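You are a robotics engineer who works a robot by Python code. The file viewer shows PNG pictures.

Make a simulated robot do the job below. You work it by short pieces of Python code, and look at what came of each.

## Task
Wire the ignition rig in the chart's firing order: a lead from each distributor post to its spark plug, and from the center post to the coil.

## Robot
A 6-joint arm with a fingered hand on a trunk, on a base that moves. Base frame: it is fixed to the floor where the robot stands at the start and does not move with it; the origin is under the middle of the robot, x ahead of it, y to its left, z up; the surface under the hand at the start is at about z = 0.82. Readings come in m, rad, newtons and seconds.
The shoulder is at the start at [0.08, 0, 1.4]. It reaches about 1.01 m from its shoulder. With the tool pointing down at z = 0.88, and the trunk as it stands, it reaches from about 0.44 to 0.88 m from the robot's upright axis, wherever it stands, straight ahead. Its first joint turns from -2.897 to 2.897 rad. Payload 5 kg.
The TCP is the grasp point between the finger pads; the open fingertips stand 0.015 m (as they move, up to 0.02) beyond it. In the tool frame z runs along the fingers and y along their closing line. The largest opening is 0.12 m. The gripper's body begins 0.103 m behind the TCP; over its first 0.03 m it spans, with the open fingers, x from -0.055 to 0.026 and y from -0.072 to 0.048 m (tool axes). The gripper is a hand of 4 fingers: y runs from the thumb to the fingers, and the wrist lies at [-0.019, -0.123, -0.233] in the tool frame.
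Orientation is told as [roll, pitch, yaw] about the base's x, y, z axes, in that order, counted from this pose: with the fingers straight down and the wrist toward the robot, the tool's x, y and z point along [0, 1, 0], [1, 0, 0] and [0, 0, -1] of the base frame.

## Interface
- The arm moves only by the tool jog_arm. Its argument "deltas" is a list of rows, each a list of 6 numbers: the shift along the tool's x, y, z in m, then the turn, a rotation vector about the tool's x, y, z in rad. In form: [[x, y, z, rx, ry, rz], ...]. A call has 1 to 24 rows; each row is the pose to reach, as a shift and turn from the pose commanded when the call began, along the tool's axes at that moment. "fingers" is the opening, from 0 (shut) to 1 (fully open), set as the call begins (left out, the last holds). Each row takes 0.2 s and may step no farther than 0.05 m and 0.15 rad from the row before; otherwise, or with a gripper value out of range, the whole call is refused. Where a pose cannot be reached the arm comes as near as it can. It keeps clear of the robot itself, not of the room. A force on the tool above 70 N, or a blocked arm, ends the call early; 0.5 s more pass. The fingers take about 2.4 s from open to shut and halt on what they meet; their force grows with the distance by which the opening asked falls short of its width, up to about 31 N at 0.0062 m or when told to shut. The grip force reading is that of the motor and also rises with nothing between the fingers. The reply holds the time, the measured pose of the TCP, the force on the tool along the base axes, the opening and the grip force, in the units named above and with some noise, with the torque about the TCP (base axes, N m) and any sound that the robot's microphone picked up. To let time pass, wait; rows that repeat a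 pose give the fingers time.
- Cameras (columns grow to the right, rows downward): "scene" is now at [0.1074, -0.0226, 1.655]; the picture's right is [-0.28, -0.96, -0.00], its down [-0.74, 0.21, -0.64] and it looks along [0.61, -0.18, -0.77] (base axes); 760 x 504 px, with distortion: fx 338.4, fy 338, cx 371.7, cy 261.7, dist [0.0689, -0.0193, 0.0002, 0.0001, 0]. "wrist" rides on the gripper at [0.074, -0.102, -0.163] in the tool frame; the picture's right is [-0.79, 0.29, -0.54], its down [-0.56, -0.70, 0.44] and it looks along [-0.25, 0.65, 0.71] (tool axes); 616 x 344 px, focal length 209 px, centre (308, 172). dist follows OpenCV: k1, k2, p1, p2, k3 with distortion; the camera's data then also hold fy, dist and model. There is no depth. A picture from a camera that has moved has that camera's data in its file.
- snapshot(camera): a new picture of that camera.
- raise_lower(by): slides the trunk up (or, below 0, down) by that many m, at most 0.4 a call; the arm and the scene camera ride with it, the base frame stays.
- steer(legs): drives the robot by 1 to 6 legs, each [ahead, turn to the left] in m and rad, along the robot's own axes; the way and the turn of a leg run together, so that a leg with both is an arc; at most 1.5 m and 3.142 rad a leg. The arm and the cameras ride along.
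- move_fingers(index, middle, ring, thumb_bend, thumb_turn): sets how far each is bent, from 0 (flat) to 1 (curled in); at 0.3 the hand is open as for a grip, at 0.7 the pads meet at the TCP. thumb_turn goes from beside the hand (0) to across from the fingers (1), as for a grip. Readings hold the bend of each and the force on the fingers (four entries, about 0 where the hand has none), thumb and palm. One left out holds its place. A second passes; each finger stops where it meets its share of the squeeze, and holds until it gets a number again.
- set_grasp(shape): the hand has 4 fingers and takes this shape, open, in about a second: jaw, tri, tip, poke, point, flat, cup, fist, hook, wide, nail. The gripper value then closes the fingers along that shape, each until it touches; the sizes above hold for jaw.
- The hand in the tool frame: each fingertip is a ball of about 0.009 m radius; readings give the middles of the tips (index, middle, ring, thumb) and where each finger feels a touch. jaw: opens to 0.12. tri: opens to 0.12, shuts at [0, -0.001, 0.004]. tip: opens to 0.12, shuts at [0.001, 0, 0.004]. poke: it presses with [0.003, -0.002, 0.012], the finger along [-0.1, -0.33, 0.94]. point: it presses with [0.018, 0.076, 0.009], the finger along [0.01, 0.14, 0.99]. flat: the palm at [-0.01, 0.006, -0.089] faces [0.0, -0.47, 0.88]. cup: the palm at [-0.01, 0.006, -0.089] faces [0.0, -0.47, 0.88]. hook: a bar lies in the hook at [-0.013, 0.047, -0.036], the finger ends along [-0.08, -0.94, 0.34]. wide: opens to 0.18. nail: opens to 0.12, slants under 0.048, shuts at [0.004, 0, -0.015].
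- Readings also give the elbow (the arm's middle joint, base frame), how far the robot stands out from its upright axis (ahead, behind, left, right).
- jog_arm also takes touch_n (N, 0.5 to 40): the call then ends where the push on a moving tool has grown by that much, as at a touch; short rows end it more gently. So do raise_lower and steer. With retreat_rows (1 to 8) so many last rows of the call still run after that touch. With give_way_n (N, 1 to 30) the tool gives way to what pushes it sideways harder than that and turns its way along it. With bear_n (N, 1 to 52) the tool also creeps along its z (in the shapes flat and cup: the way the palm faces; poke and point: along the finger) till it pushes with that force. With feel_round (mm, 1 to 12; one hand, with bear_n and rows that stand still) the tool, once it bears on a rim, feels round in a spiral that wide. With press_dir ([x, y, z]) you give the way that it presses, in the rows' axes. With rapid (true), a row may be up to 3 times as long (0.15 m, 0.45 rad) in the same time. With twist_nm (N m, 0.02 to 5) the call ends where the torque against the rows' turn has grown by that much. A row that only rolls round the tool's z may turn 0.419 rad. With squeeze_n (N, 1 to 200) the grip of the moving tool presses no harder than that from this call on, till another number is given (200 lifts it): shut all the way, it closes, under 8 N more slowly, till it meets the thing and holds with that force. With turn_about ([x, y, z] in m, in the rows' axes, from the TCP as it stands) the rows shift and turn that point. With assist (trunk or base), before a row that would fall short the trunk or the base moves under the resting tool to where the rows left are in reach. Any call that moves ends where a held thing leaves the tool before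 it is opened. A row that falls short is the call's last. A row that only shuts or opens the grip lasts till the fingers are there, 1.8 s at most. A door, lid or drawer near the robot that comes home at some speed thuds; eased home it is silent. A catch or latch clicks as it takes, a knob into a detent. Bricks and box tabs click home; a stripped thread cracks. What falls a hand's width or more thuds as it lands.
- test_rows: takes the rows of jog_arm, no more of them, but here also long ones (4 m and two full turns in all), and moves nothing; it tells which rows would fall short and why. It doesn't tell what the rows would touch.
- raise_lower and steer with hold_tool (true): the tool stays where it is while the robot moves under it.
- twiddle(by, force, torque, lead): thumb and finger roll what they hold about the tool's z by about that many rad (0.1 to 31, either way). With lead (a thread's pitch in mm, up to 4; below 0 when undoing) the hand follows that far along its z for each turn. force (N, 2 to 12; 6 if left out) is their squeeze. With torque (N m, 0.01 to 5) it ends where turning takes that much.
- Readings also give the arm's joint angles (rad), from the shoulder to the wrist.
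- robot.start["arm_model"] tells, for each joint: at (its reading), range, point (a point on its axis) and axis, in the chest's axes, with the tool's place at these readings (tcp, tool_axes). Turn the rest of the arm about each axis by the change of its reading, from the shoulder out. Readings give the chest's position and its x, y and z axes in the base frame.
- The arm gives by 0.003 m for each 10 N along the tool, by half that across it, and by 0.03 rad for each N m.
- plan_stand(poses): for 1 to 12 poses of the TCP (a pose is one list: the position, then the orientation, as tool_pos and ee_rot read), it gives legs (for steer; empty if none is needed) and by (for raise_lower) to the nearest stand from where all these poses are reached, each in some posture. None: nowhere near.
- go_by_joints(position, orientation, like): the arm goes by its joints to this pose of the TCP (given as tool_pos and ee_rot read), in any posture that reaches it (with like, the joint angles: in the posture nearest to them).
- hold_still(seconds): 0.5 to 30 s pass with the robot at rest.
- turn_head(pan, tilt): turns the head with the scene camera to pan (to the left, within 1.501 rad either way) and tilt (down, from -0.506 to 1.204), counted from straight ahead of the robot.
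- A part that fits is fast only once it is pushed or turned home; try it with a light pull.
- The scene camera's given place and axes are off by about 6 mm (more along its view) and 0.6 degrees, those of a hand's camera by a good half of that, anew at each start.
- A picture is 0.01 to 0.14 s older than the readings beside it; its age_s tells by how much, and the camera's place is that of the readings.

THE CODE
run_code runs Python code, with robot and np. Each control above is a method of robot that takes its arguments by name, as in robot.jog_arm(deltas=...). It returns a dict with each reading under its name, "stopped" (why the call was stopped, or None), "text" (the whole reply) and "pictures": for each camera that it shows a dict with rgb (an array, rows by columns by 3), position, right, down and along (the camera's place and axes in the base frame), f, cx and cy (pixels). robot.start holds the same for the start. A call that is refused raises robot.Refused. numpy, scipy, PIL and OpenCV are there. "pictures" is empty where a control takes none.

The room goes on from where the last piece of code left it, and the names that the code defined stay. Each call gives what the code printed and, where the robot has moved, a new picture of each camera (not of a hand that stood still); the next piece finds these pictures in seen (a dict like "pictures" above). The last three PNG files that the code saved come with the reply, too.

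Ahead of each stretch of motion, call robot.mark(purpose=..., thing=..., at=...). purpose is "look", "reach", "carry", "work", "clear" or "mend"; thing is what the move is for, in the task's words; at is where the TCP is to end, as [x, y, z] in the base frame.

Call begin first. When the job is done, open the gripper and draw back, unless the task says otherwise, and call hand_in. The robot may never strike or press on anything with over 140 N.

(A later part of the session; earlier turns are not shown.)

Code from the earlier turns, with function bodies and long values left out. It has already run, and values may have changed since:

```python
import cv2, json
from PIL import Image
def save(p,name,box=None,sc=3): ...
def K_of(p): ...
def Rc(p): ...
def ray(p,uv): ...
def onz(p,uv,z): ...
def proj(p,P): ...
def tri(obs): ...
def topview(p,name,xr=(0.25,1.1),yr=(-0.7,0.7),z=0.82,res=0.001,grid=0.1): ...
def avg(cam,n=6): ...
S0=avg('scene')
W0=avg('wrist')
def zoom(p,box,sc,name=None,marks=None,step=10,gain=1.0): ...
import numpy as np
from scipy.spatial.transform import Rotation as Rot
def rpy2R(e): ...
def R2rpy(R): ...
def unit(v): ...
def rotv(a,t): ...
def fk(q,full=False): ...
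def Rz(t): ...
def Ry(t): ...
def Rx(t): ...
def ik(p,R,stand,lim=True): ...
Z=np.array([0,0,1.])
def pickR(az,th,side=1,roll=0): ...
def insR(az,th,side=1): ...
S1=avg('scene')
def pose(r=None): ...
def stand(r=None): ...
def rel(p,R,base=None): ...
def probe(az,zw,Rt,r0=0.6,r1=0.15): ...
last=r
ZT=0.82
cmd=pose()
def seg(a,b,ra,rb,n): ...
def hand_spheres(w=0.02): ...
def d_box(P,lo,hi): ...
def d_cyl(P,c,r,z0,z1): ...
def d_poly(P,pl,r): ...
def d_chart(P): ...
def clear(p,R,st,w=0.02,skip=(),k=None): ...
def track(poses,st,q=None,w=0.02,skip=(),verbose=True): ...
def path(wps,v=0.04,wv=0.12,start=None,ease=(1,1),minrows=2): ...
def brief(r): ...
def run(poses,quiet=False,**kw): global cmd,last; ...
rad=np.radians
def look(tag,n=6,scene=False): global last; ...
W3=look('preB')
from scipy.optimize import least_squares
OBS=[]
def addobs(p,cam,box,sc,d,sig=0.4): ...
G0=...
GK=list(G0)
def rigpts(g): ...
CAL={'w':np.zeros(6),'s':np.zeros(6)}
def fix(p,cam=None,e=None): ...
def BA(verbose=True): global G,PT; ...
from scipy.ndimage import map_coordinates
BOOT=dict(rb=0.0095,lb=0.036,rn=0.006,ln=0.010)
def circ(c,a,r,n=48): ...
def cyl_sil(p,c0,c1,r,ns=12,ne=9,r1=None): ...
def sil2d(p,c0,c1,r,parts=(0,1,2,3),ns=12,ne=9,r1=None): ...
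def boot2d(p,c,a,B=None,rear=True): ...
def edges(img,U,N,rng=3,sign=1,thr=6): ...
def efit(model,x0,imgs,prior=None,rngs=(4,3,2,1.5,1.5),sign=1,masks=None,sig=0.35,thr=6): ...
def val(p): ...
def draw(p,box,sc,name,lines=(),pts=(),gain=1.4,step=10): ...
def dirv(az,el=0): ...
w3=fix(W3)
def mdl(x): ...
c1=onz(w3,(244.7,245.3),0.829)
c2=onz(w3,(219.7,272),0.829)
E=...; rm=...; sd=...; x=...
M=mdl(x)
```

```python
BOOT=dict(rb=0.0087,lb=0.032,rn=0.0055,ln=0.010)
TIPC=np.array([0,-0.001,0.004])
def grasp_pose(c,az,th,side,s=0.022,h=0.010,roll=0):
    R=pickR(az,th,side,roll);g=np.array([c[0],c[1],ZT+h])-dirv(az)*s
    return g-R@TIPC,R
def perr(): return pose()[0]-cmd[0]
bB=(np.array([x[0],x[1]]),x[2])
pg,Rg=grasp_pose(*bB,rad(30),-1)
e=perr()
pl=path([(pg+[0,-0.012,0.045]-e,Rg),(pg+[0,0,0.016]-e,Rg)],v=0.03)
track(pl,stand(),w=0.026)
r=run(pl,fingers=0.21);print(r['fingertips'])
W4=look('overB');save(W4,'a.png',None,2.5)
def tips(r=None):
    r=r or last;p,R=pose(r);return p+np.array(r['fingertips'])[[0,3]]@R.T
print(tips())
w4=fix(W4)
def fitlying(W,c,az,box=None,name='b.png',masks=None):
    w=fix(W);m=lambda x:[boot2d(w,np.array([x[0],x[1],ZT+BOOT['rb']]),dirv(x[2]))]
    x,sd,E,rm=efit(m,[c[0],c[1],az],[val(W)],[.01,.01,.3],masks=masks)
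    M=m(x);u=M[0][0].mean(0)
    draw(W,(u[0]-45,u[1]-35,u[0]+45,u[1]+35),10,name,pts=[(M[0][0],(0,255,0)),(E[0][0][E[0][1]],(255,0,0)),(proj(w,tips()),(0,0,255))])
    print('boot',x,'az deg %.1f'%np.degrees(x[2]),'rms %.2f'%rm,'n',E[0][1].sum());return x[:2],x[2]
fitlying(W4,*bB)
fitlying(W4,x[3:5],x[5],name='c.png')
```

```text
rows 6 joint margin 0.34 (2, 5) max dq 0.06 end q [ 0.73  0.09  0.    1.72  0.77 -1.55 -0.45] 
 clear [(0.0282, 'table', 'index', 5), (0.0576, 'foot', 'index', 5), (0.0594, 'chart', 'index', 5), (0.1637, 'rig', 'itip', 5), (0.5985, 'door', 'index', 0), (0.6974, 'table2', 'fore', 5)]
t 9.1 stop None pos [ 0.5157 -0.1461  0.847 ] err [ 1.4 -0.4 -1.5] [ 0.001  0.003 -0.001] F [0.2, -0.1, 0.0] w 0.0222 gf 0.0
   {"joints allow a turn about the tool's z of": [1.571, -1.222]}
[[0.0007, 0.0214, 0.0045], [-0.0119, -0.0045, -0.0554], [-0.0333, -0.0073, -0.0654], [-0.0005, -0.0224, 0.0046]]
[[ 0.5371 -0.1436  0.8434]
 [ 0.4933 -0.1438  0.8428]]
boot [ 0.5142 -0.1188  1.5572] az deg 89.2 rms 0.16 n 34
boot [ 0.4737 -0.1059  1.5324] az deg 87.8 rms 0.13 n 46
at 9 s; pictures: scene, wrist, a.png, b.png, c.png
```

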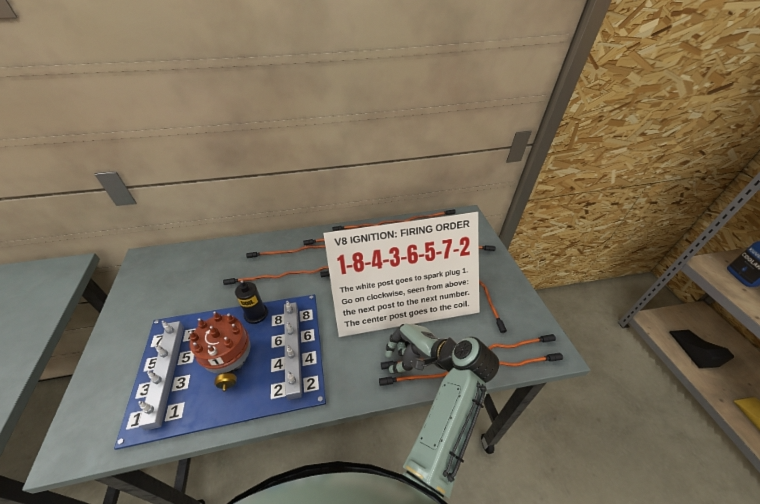

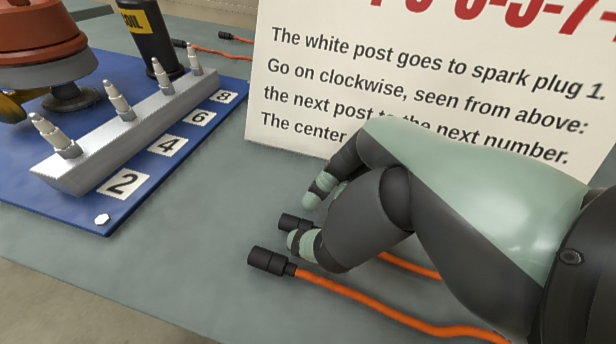

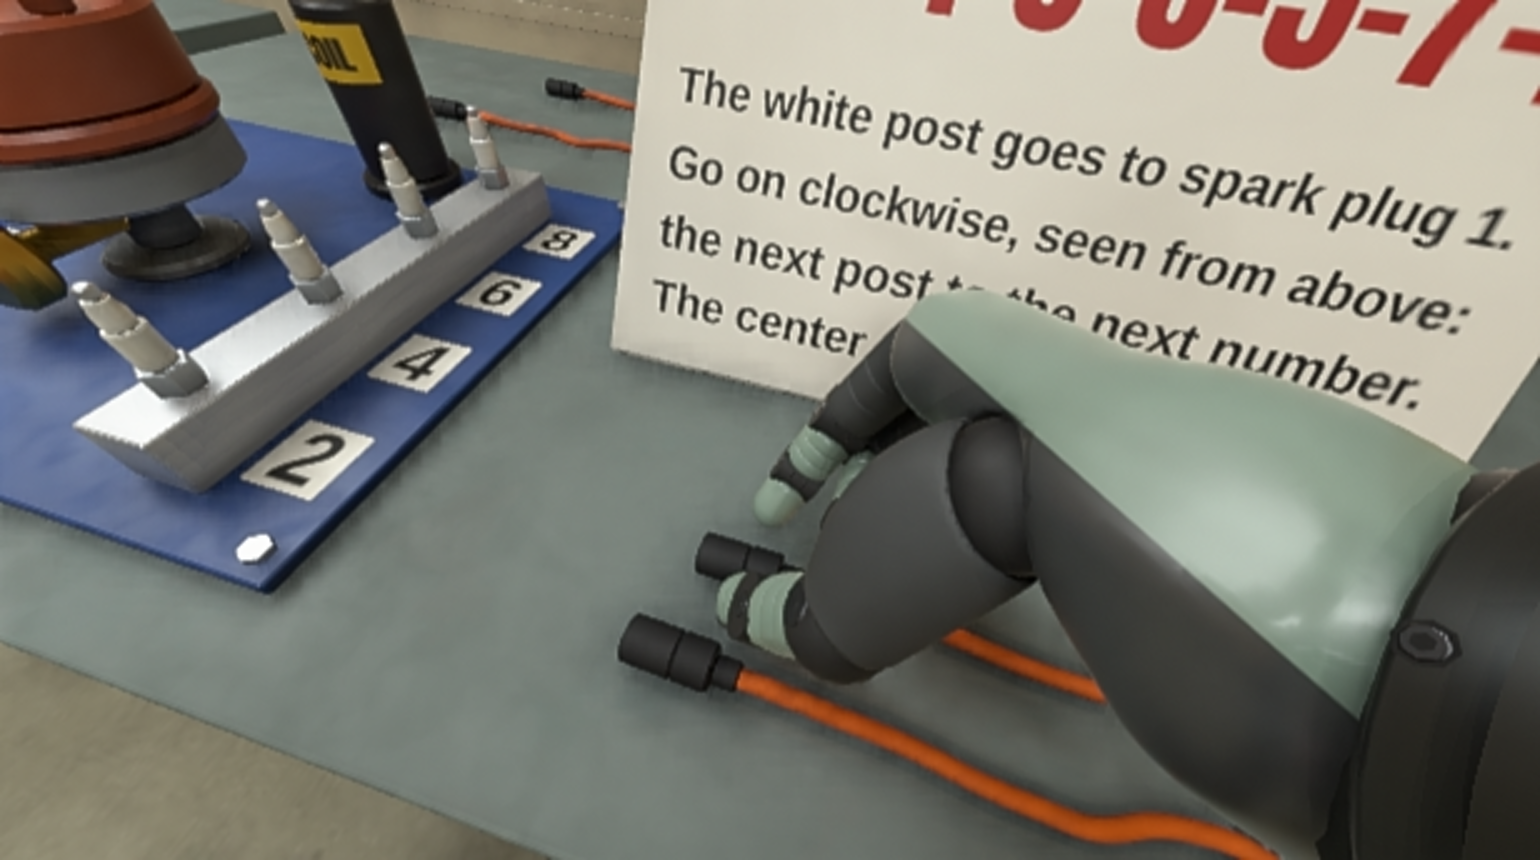

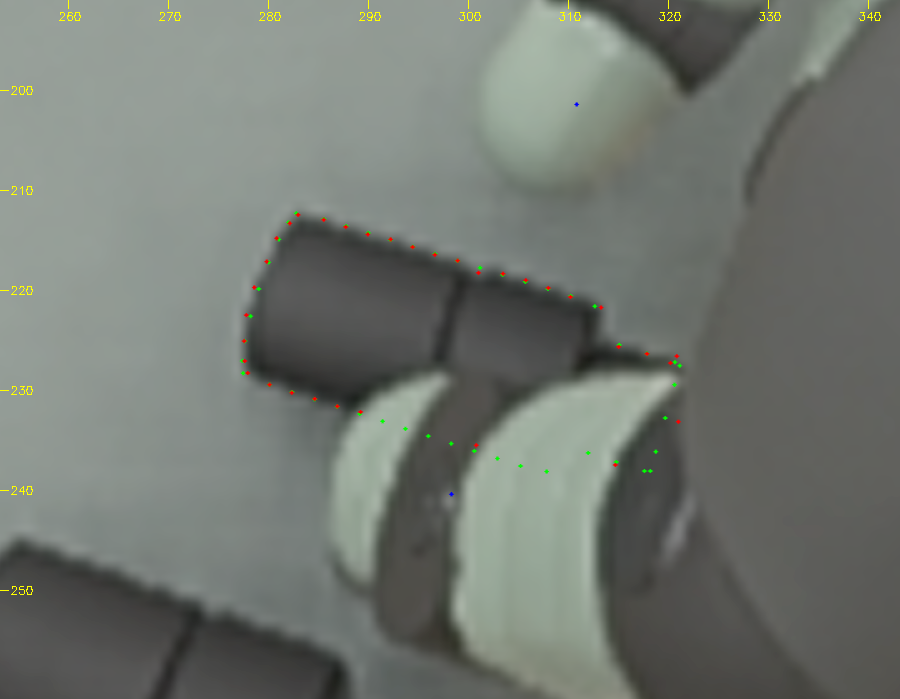

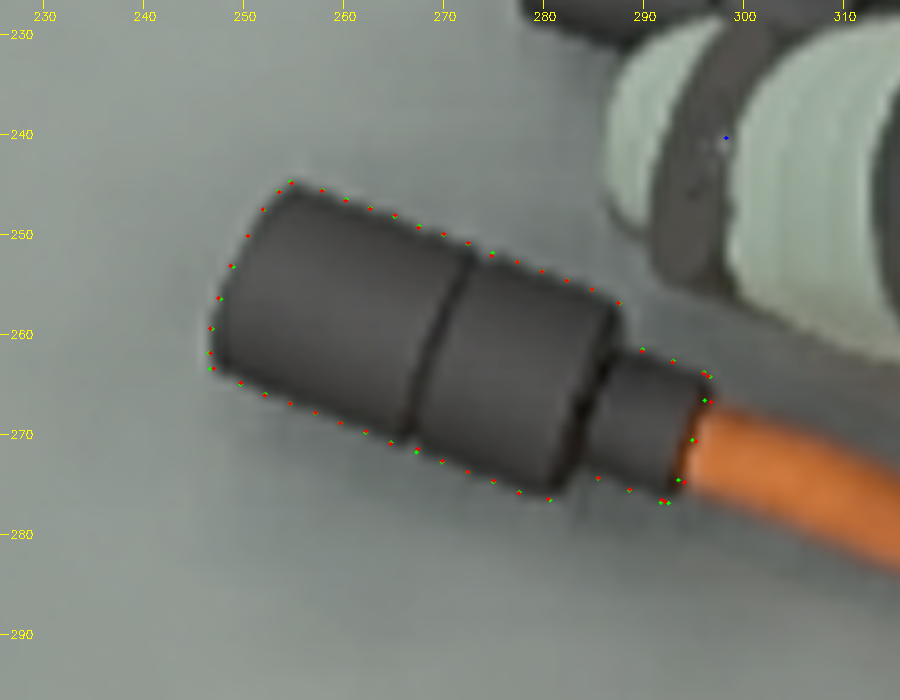

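```python
p1=cmd[0]+[-0.001,0.002,0]
pl=[(p1+[0,0,-z],cmd[1]) for z in(0.004,0.008,0.011,0.013,0.015,0.017)]
r=run(pl,touch_n=2.0);print(r['text']);print(tips())
W5=look('atB');zoom(W5,(235,175,345,290),9,'a.png',gain=1.4,marks=proj(fix(W5),tips()))
```

```text
t 10.8 stop stopped in row 6: the force on the tool changed by as much as was asked; the commanded pose now lies on the row's line, as far along as the tool got pos [ 0.5139 -0.1442  0.836 ] err [0. 0. 0.] [-0.003  0.003 -0.   ] F [-0.3, -0.3, 0.5] w 0.0233 gf 0.1
   {'touch': [None, None, None, [-0.006, -0.0258, 0.0143]], "joints allow a turn about the tool's z of": [1.745, -1.222], 'stopped in row 6': "the force on the tool changed by as much as was asked; the commanded pose now lies on the row's line, as far along as the tool got"}
t: 10.8
tool_pos: [0.5139, -0.1442, 0.836]
ee_rot: [0.521, 0.003, -0.016]
wrist_force: [-0.3, -0.3, 0.5]
ft_torque: [-0.03, 0.03, -0.01]
gripper_width: 0.0233
grasp_force: 0.1
shape: tip
bend: [0.61, 0.93, 0.95, 0.62, 1.0]
finger forces: [0.1, 0.0, 0.0, 0.1, 0.5, 0.0]
fingertips: [[0.0007, 0.0214, 0.0045], [-0.0119, -0.0045, -0.0554], [-0.0333, -0.0073, -0.0654], [-0.0001, -0.0224, 0.0045]]
touch: [-, -, -, [-0.006, -0.0258, 0.0143]]
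joint angles: [0.726, 0.087, 0.0, 1.688, 0.768, -1.52, -0.469]
elbow: [0.1374, -0.0493, 0.9968]
joints allow a turn about the tool's z of: [1.745, -1.222]
trunk travel left (down, up): [-0.679, 0.161]
robot x, y, heading: [-0.0013, 0.0014, 0.003]
stands out: [0.567, 0.296, 0.338, 0.341]
chest position: [0.0005, -0.0007, 1.3998]
chest axes: [[1.0, 0.0, 0.0001], [0.0, 1.0, 0.0001], [-0.0001, -0.0001, 1.0]]
head pan, tilt: [-0.201, 0.799]
stopped in row 6: the force on the tool changed by as much as was asked; the commanded pose now lies on the row's line, as far along as the tool got
[[ 0.5353 -0.1417  0.8324]
 [ 0.4915 -0.1417  0.8321]]
at 11 s; pictures: scene, wrist, a.png
```

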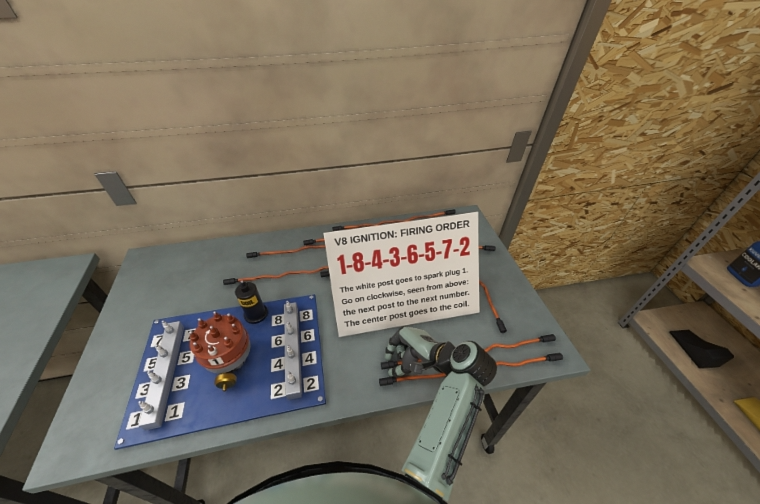

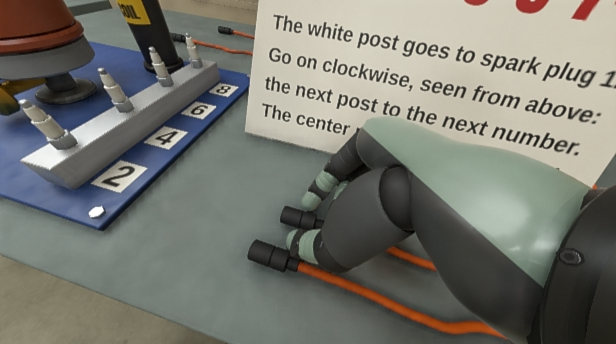

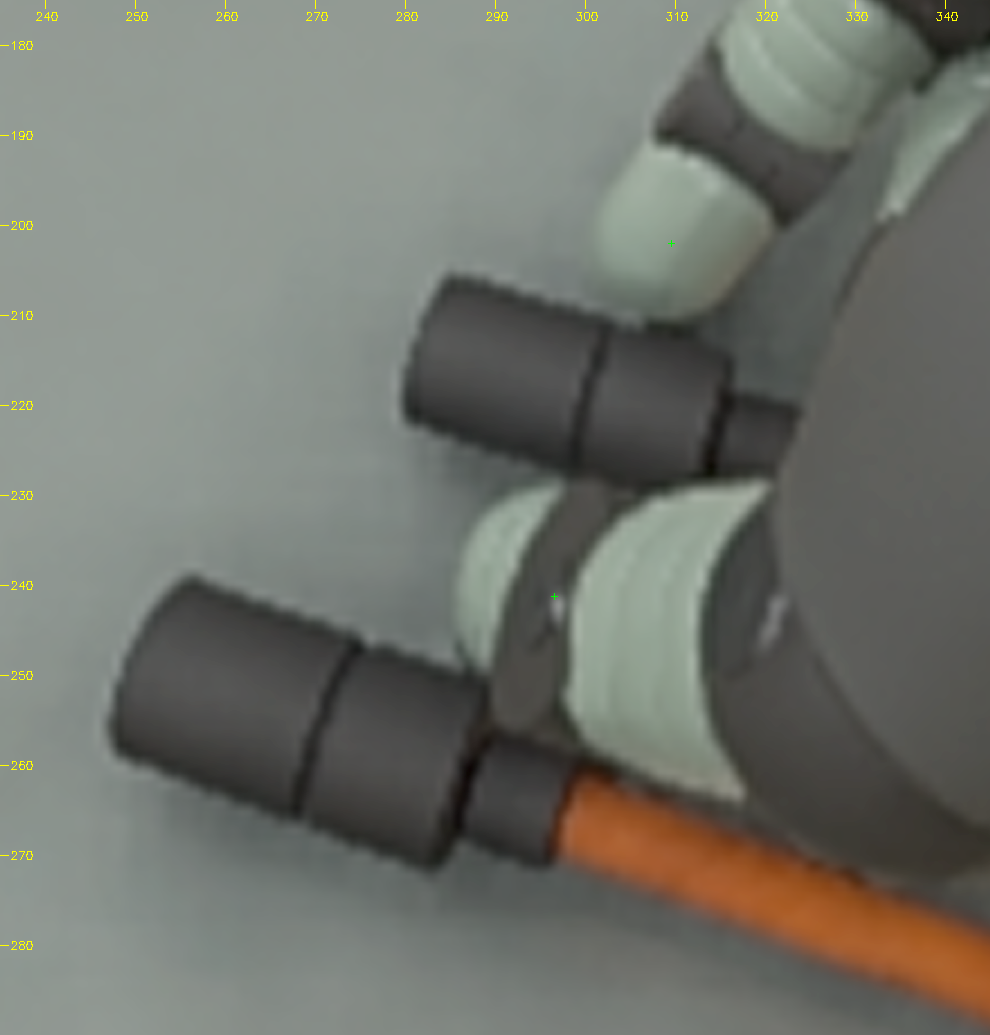

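```python
ZT=0.8205
r=run([(cmd[0]+[0.0005,0,0.0004],cmd[1])]*3,fingers=0.0);print(r['text']);print(tips())
W6=look('gripB');zoom(W6,(235,175,345,290),9,'a.png',gain=1.4,marks=proj(fix(W6),tips()))
```

```text
t 12.6 stop None pos [ 0.5148 -0.1446  0.8365] err [ 0.4 -0.4  0.1] [ 0.    -0.002 -0.001] F [0.0, 1.2, 5.3] w 0.0119 gf 31.1
   {'mean force': [-0.49, 0.41, 3.84], 'touch': [[0.0, 0.0058, 0.0048], None, None, [0.0002, -0.0089, 0.0042]], "joints allow a turn about the tool's z of": [1.745, -1.222]}
t: 12.6
tool_pos: [0.5148, -0.1446, 0.8365]
ee_rot: [0.524, -0.002, -0.017]
wrist_force: [0.0, 1.2, 5.3]
mean force: [-0.49, 0.41, 3.84]
ft_torque: [0.01, 0.02, 0.03]
gripper_width: 0.0119
grasp_force: 31.1
shape: tip
bend: [0.69, 0.99, 1.0, 0.66, 1.0]
finger forces: [22.6, 0.0, 0.1, 0.0, 20.3, 0.1]
fingertips: [[0.0018, 0.0102, 0.0036], [-0.0106, -0.0031, -0.0657], [-0.0329, -0.0066, -0.0753], [-0.0001, -0.0128, 0.002]]
touch: [[0.0, 0.0058, 0.0048], -, -, [0.0002, -0.0089, 0.0042]]
joint angles: [0.728, 0.087, 0.0, 1.691, 0.77, -1.52, -0.468]
elbow: [0.1374, -0.0493, 0.9968]
joints allow a turn about the tool's z of: [1.745, -1.222]
trunk travel left (down, up): [-0.679, 0.161]
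robot x, y, heading: [-0.0013, 0.0014, 0.003]
stands out: [0.566, 0.296, 0.338, 0.341]
chest position: [-0.001, -0.0003, 1.3999]
chest axes: [[1.0, 0.0001, 0.0004], [-0.0001, 1.0, 0.0], [-0.0004, 0.0, 1.0]]
head pan, tilt: [-0.201, 0.799]
[[ 0.5251 -0.1414  0.8343]
 [ 0.502  -0.1435  0.8347]]
at 13 s; pictures: scene, wrist, a.png
```

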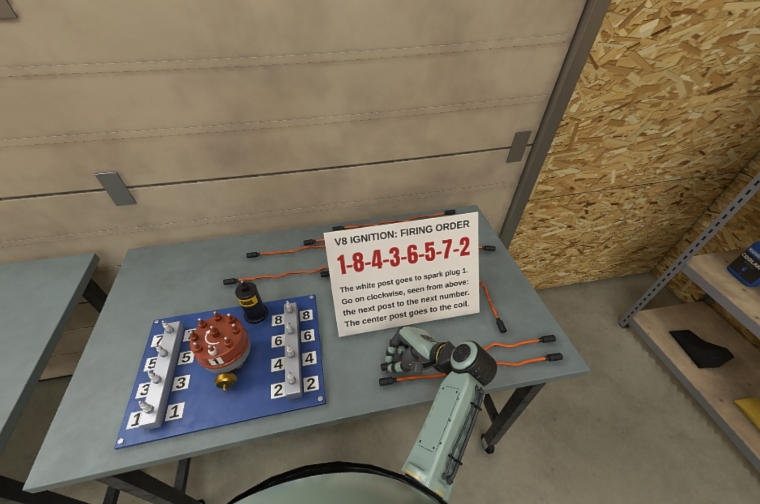

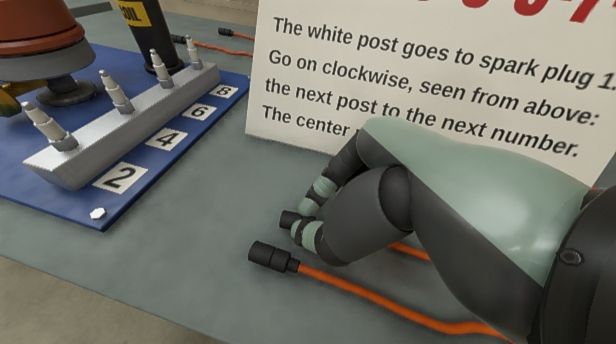

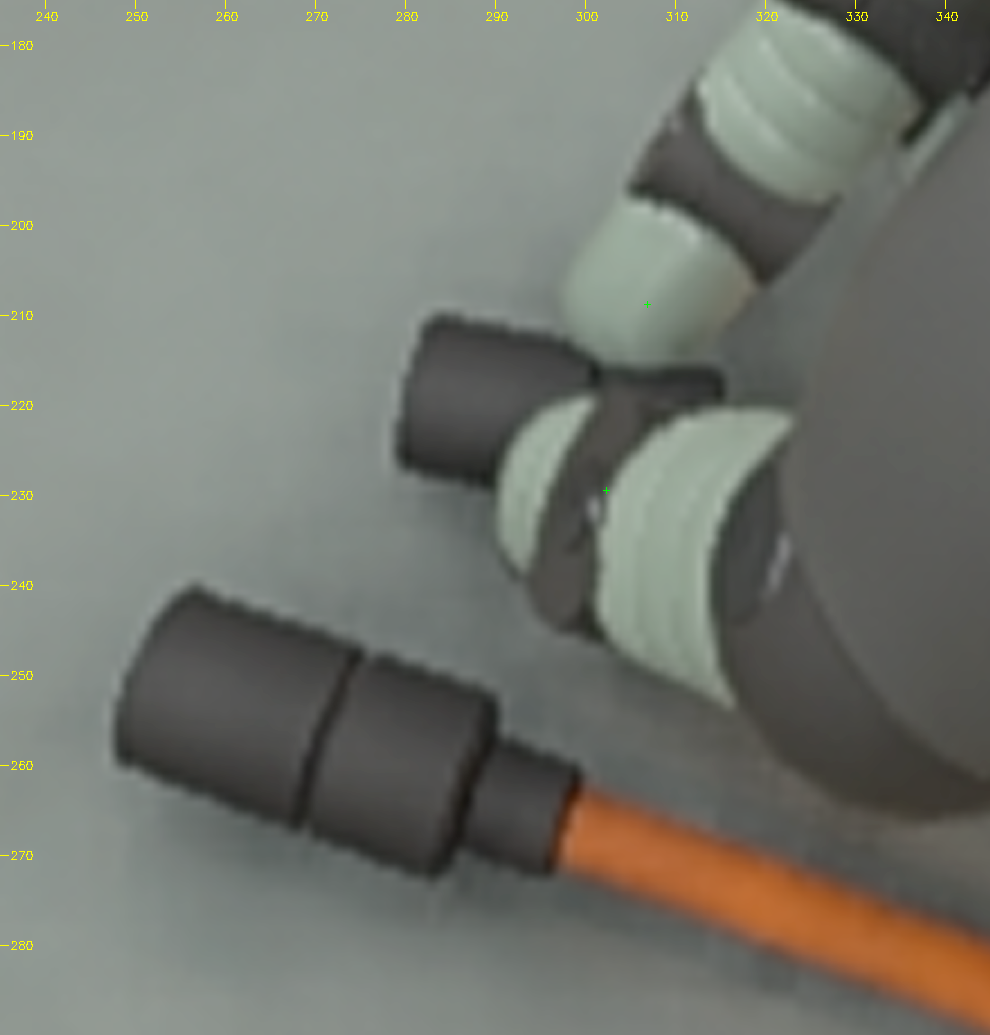

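```python
def finger_mask(W):
    im=W['rgb'].astype(float)
    m=np.zeros(im.shape[:2],np.uint8)
    poly=np.array([(289,231),(291,223),(296,218.5),(302,215),(297,213),(296,203),(320,150),(616,100),(616,344),(330,280),(315,255),(297,246),(290,238)])
    cv2.fillPoly(m,[poly.round().astype(np.int32)],1);return m
FM=finger_mask(W6)
c6,az6=fitlying(W6,(0.512,-0.119),rad(96),masks=[FM],name='a.png')
p,R=pose();hc=R.T@(np.r_[c6,ZT+BOOT['rb']]-p);ha=R.T@dirv(az6);print('in hand',hc,ha)
robot.mark(purpose="carry",thing="lead boot to the spark plug",at=[0.645,0.103,0.91])
pl=path([(cmd[0]+[0,0.005,0.03],cmd[1]),(cmd[0]+[0,0.04,0.13],Rx(rad(-20))@cmd[1])],v=0.035)
track(pl,stand())
r=run(pl);print(r['fingertips'],r['touch'])
W7=look('liftB');zoom(W7,(235,175,345,290),9,'b.png',gain=1.4,marks=proj(fix(W7),tips()))
```

```text
boot [ 0.5097 -0.1198  1.6511] az deg 94.6 rms 0.07 n 17
in hand [ 0.0177 -0.0055  0.0187] [ 0.8618 -0.0971  0.4978]
rows 7 joint margin 0.28 (6, 5) max dq 0.13 end q [ 0.48  0.07  0.    2.22  0.41 -1.73 -0.22] 
 clear [(0.0262, 'table', 'index', 0), (0.0576, 'foot', 'index', 0), (0.0594, 'chart', 'index', 0), (0.1234, 'rig', 'ttip', 6), (0.6041, 'door', 'index', 0), (0.6788, 'table2', 'fore', 6)]
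t 14.6 stop stopped in row 7: the held thing left the tool; the commanded pose is now the measured one pos [ 0.5128 -0.1071  0.9648] err [0. 0. 0.] [0. 0. 0.] F [-0.1, -0.1, 0.7] w 0.0 gf 5.5
   {"joints allow a turn about the tool's z of": [1.047, -0.873], 'heard': 'thud', 'stopped in row 7': 'the held thing left the tool; the commanded pose is now the measured one'}
Traceback (most recent call last):
  File "code19", line 13, in <module>
    r=run(pl);print(r['fingertips'],r['touch'])
                                    ~^^^^^^^^^
KeyError: 'touch'
at 15 s; pictures: scene, wrist, a.png
```

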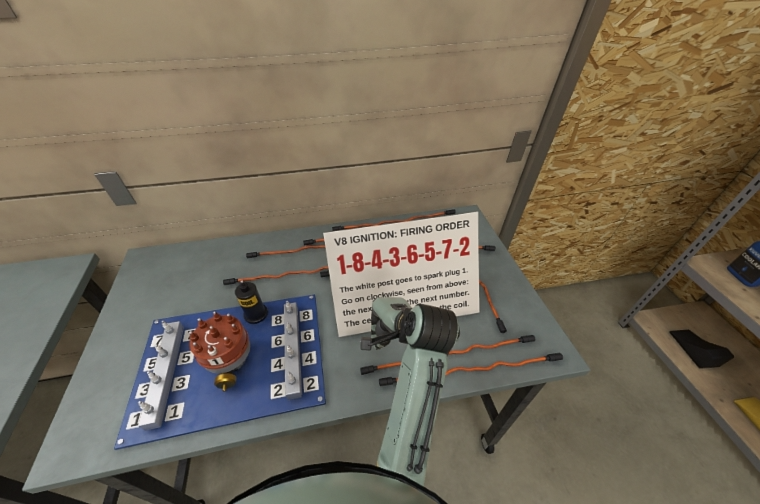

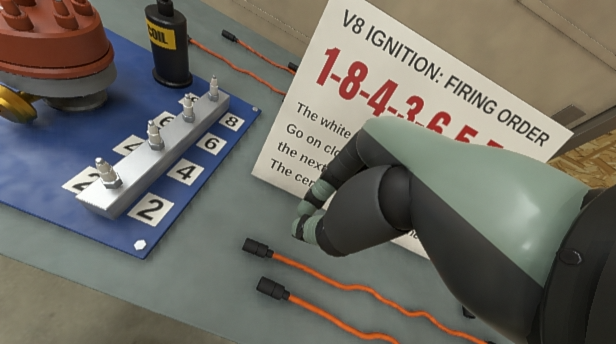

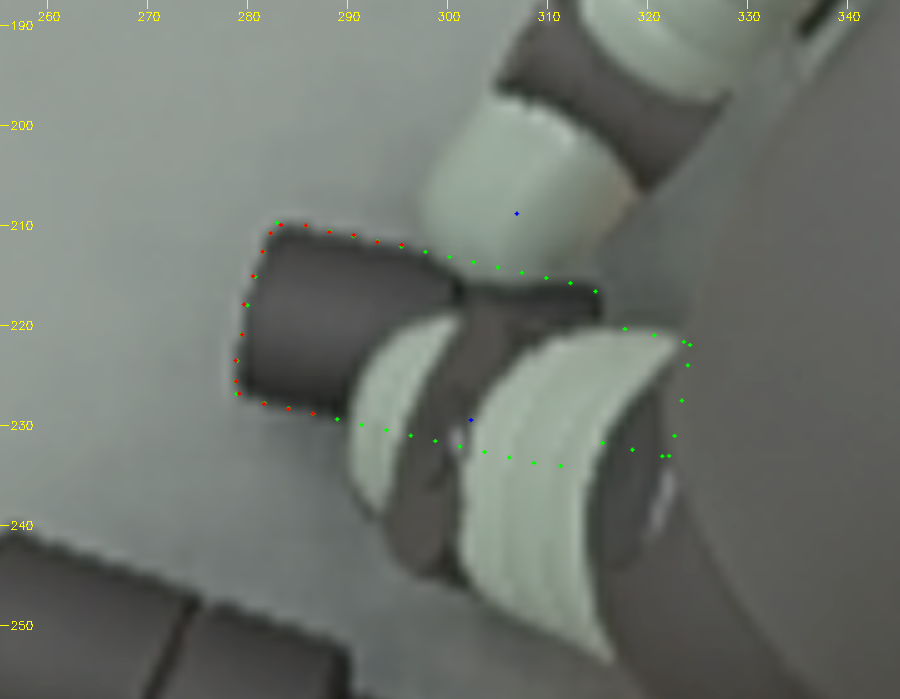

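```python
W7=look('dropB')
w7=fix(W7)
c=onz(w7,(245,243.5),0.829);c2=onz(w7,(268,252),0.829);az=np.arctan2(*(c-c2)[1::-1])
bB=fitlying(W7,c[:2],az,name='a.png')
robot.mark(purpose="mend",thing="lead boot",at=[bB[0][0],bB[0][1]-0.022,0.83])
r=robot.set_grasp(shape='nail');last=r;print(r['fingertips'],r['bend'],r['gripper_width'])
pg,Rg=grasp_pose(*bB,rad(30),-1)
pl=path([(pg+[0,-0.012,0.045],Rg)],v=0.025,minrows=9)
track(pl,stand(),w=0.1)
r=run(pl,fingers=0.23);print(r['text'])
W8=look('nailB');zoom(W8,(235,150,385,290),8,'b.png',gain=1.4,marks=proj(fix(W8),tips()))
S3=avg('scene');u=proj(fix(S3),pose()[0]);zoom(S3,(u[0]-40,u[1]-50,u[0]+70,u[1]+30),10,'c.png',gain=1.4)
```

```text
boot [ 0.5132 -0.0652  1.6068] az deg 92.1 rms 0.12 n 46
[[0.0002, 0.0618, 0.0051], [-0.0106, -0.0046, -0.0552], [-0.0331, -0.008, -0.0656], [0.0001, -0.0636, 0.0042]] [0.34, 0.93, 0.95, 0.34, 0.98] 0.1091
rows 9 joint margin 0.32 (4, 1) max dq 0.06 end q [ 0.64  0.06  0.    1.84  0.76 -1.59 -0.36] 
 clear [(0.0445, 'chart', 'itip', 8), (0.045, 'foot', 'itip', 8), (0.0582, 'table', 'index', 8), (0.1167, 'rig', 'itip', 8), (0.5871, 'door', 'itip', 8), (0.6803, 'table2', 'fore', 0)]
t 17.9 stop None pos [ 0.5172 -0.102   0.8792] err [ 2.1 -0.8  0.2] [-0.004 -0.    -0.001] F [0.2, -0.2, -0.3] w 0.0285 gf 0.0
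   {"joints allow a turn about the tool's z of": [1.396, -1.222]}
t: 17.9
tool_pos: [0.5172, -0.102, 0.8792]
ee_rot: [0.52, 0.0, 0.035]
wrist_force: [0.2, -0.2, -0.3]
ft_torque: [0.01, 0.0, 0.02]
gripper_width: 0.0285
grasp_force: 0.0
shape: nail
bend: [0.72, 0.93, 0.95, 0.48, 1.0]
finger forces: [0.0, 0.0, 0.0, 0.0, 0.0, 0.0]
fingertips: [[0.0035, 0.022, -0.0155], [-0.0115, -0.0034, -0.0561], [-0.0331, -0.008, -0.0656], [0.003, -0.0231, -0.0174]]
joint angles: [0.641, 0.065, 0.0, 1.84, 0.757, -1.588, -0.358]
elbow: [0.1315, -0.0399, 0.995]
joints allow a turn about the tool's z of: [1.396, -1.222]
trunk travel left (down, up): [-0.679, 0.161]
robot x, y, heading: [-0.0013, 0.0014, 0.003]
stands out: [0.592, 0.296, 0.338, 0.338]
chest position: [-0.0009, 0.0001, 1.4002]
chest axes: [[1.0, 0.0, -0.0001], [0.0, 1.0, 0.0001], [0.0001, -0.0001, 1.0]]
head pan, tilt: [-0.201, 0.799]
at 18 s; pictures: scene, wrist, a.png, b.png, c.png
```

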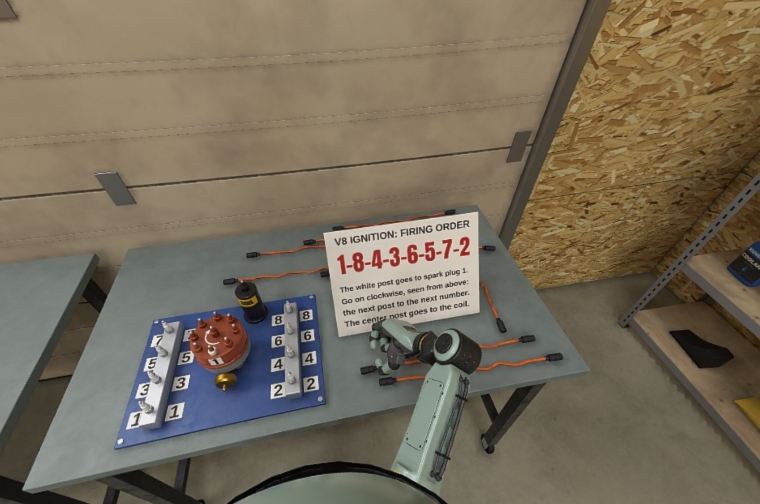

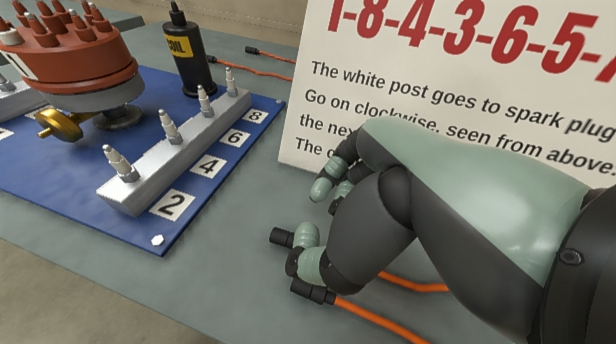

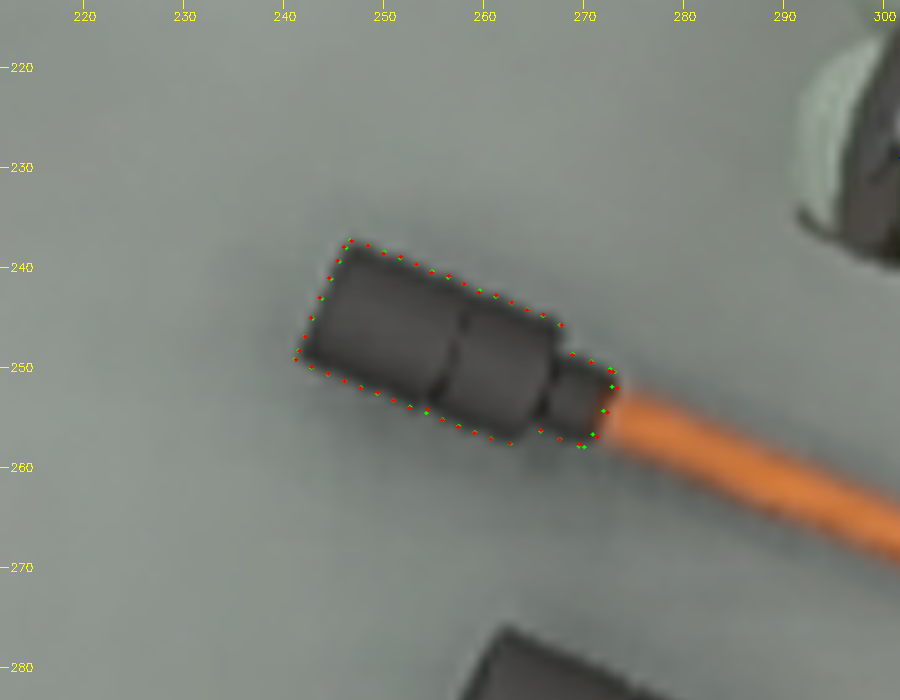

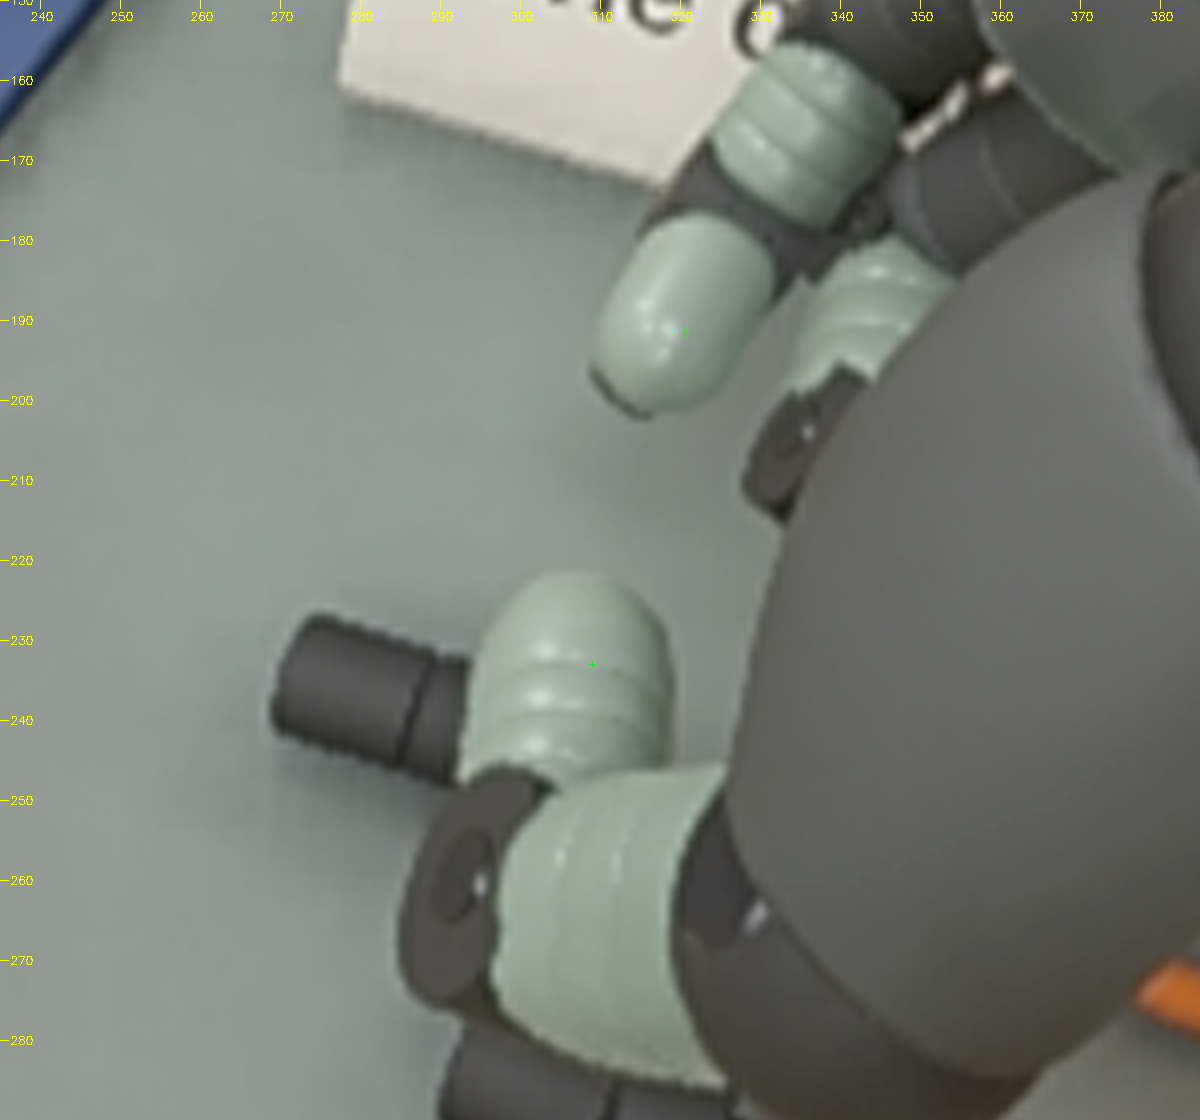

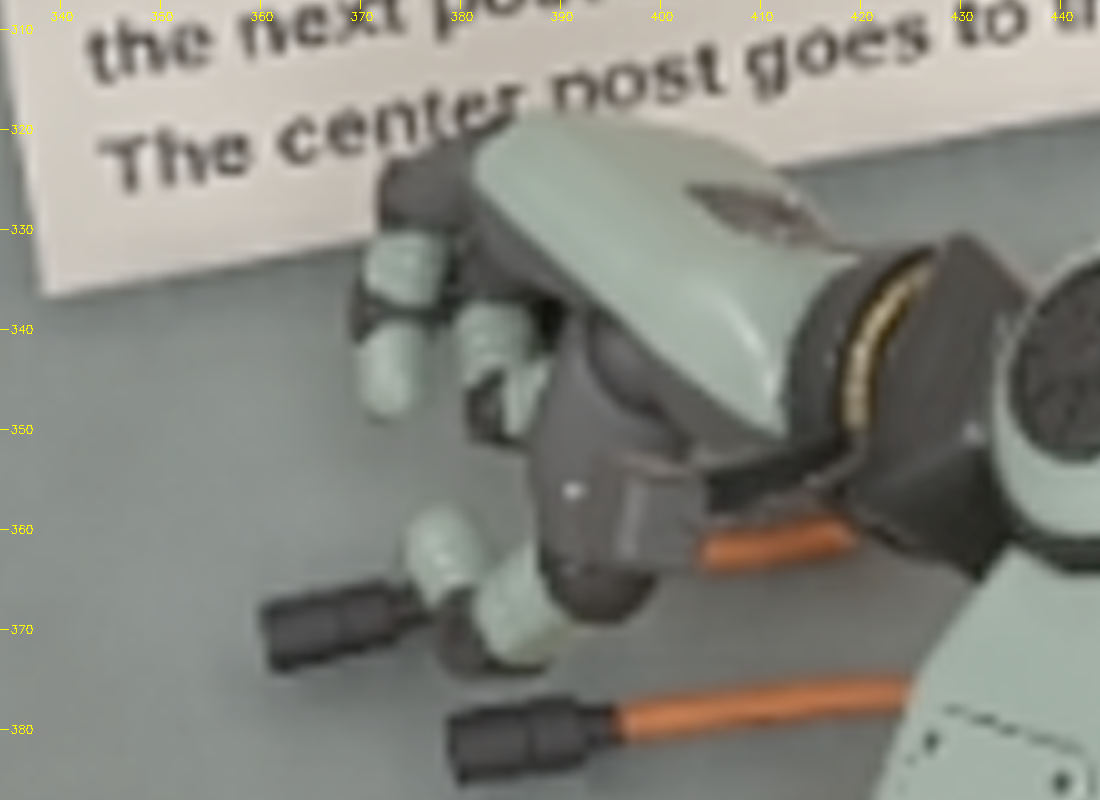

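```python
TIPC=np.array([0.003,-0.0005,-0.0165])
pg,Rg=grasp_pose(*bB,rad(30),-1,s=0.022,h=0.011)
e=perr()
pl=path([(pg+[0,0,0.016]-e,Rg),(pg+[0,0,0.006]-e,Rg)],v=0.025)
r=run(pl);print(tips())
e=perr();p1=pg-e
r=run([(p1+[0,0,z],Rg) for z in(0.003,0.001,-0.001,-0.003,-0.005)],touch_n=2.5);print(r['text']);print(tips())
W9=look('nailB2');zoom(W9,(235,150,385,290),8,'b.png',gain=1.4,marks=proj(fix(W9),tips()))
```

```text
t 19.4 stop None pos [ 0.5159 -0.0819  0.8209] err [ 3.8 -1.2 -0.6] [-0.004 -0.    -0.001] F [-0.4, -0.1, 0.2] w 0.0285 gf 0.1
   {"joints allow a turn about the tool's z of": [1.745, -1.396]}
[[ 0.5386 -0.085   0.8361]
 [ 0.4925 -0.0877  0.8374]]
t 20.9 stop stopped in row 5: the force on the tool changed by as much as was asked; the commanded pose now lies on the row's line, as far along as the tool got pos [ 0.5117 -0.0821  0.8167] err [0. 0. 0.] [-0.004 -0.    -0.004] F [1.2, 0.5, 1.5] w 0.0282 gf 0.1
   {'touch': [None, [-0.0159, 0.0017, -0.0263], None, None], "joints allow a turn about the tool's z of": [1.745, -1.396], 'stopped in row 5': "the force on the tool changed by as much as was asked; the commanded pose now lies on the row's line, as far along as the tool got"}
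t: 20.9
tool_pos: [0.5117, -0.0821, 0.8167]
ee_rot: [0.52, 0.0, 0.032]
wrist_force: [1.2, 0.5, 1.5]
ft_torque: [-0.05, 0.02, 0.0]
gripper_width: 0.0282
grasp_force: 0.1
shape: nail
bend: [0.71, 0.93, 0.95, 0.48, 1.0]
finger forces: [0.1, 1.0, 0.0, 0.0, 0.0, 0.0]
fingertips: [[0.0042, 0.0226, -0.0151], [-0.0103, -0.004, -0.0561], [-0.0335, -0.0086, -0.0658], [0.0039, -0.0236, -0.0168]]
touch: [-, [-0.0159, 0.0017, -0.0263], -, -]
joint angles: [0.607, 0.005, 0.0, 1.726, 0.752, -1.436, -0.454]
elbow: [0.1122, -0.0251, 0.9956]
joints allow a turn about the tool's z of: [1.745, -1.396]
trunk travel left (down, up): [-0.679, 0.161]
robot x, y, heading: [-0.0013, 0.0014, 0.003]
stands out: [0.587, 0.296, 0.338, 0.338]
chest position: [-0.0012, 0.0002, 1.4002]
chest axes: [[1.0, 0.0, 0.0001], [0.0, 1.0, 0.0001], [-0.0001, -0.0001, 1.0]]
head pan, tilt: [-0.201, 0.799]
stopped in row 5: the force on the tool changed by as much as was asked; the commanded pose now lies on the row's line, as far along as the tool got
[[ 0.5344 -0.0852  0.8319]
 [ 0.4883 -0.0878  0.8332]]
at 21 s; pictures: scene, wrist, b.png
```

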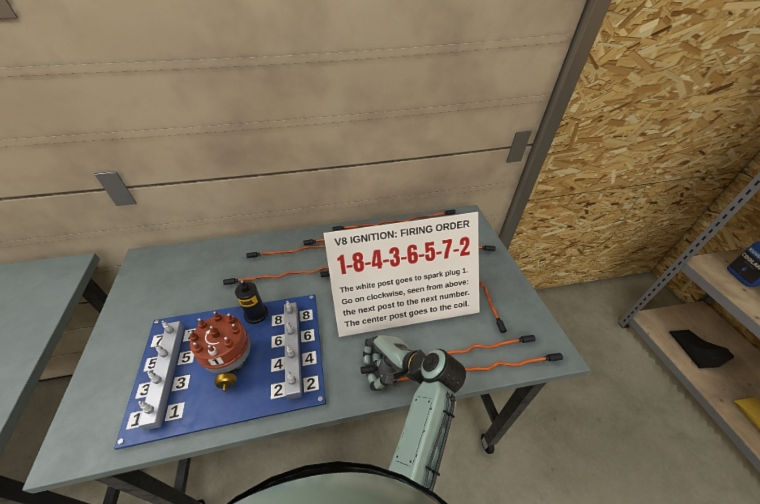

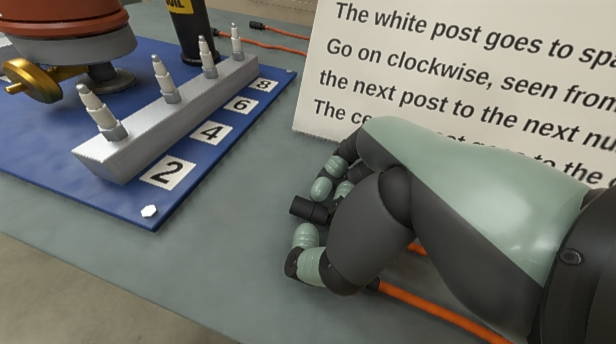

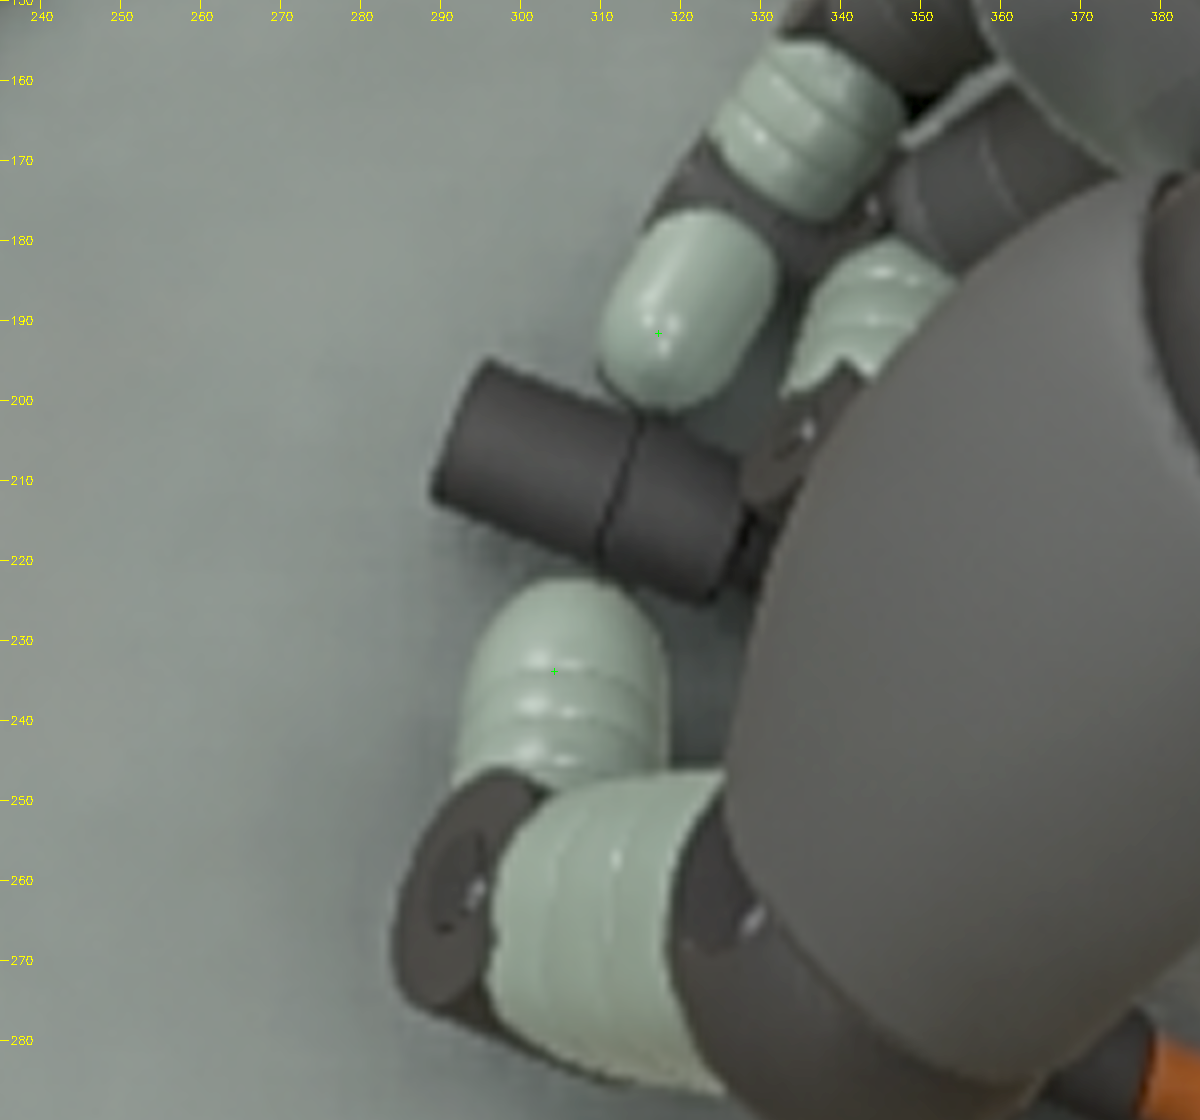

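```python
p,R=cmd;g=p+R@TIPC
Rn=pickR(bB[1],rad(23),-1);pn=g+[0.0015,-0.002,-0.001]-Rn@TIPC
r=run([(g+[0.001,-0.001,0]-pickR(bB[1],rad(26),-1)@TIPC,pickR(bB[1],rad(26),-1)),(pn,Rn)]);print(tips(),r.get('touch'))
dn=list(map(float,Rn.T@(-Z)))
r=run([cmd]*3,bear_n=3,press_dir=dn);print(r['text']);print(tips())
```

```text
t 21.6 stop None pos [ 0.5123 -0.0847  0.8141] err [-1.   1.4 -1. ] [-0.004 -0.003 -0.001] F [0.0, 1.0, 2.3] w 0.0285 gf 0.0
   {'touch': [None, None, None, [-0.0021, -0.0261, -0.0073]], "joints allow a turn about the tool's z of": [1.745, -1.396]}
[[ 0.5349 -0.0859  0.8297]
 [ 0.4888 -0.0884  0.831 ]] [None, None, None, [-0.0021, -0.0261, -0.0073]]
t 22.4 stop None pos [ 0.5122 -0.0848  0.8143] err [-1.1  1.3 -0.8] [-0.001 -0.004 -0.003] F [-0.5, 0.9, 3.9] w 0.0285 gf 0.0
   {'mean force': [-0.42, 0.62, 2.55], 'touch': [None, None, None, [-0.0015, -0.0239, -0.0073]], "joints allow a turn about the tool's z of": [1.745, -1.396]}
t: 22.4
tool_pos: [0.5122, -0.0848, 0.8143]
ee_rot: [0.4, -0.004, 0.033]
wrist_force: [-0.5, 0.9, 3.9]
mean force: [-0.42, 0.62, 2.55]
ft_torque: [-0.01, 0.09, -0.02]
gripper_width: 0.0285
grasp_force: 0.0
shape: nail
bend: [0.71, 0.93, 0.95, 0.48, 1.0]
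finger forces: [0.0, 0.1, 0.0, 0.0, 4.2, 0.0]
fingertips: [[0.0042, 0.0226, -0.0151], [-0.0113, -0.0041, -0.0555], [-0.0332, -0.0087, -0.0655], [0.0039, -0.0236, -0.0168]]
touch: [-, -, -, [-0.0015, -0.0239, -0.0073]]
joint angles: [0.562, -0.023, 0.0, 1.791, 0.649, -1.395, -0.454]
elbow: [0.1049, -0.0163, 0.9913]
joints allow a turn about the tool's z of: [1.745, -1.396]
trunk travel left (down, up): [-0.679, 0.161]
robot x, y, heading: [-0.0013, 0.0014, 0.003]
stands out: [0.587, 0.296, 0.338, 0.338]
chest position: [-0.0014, 0.0005, 1.4002]
chest axes: [[1.0, 0.0, 0.0003], [0.0, 1.0, -0.0001], [-0.0003, 0.0001, 1.0]]
head pan, tilt: [-0.201, 0.799]
[[ 0.5348 -0.0861  0.8299]
 [ 0.4886 -0.0885  0.8312]]
at 22 s; pictures: scene, wrist
```

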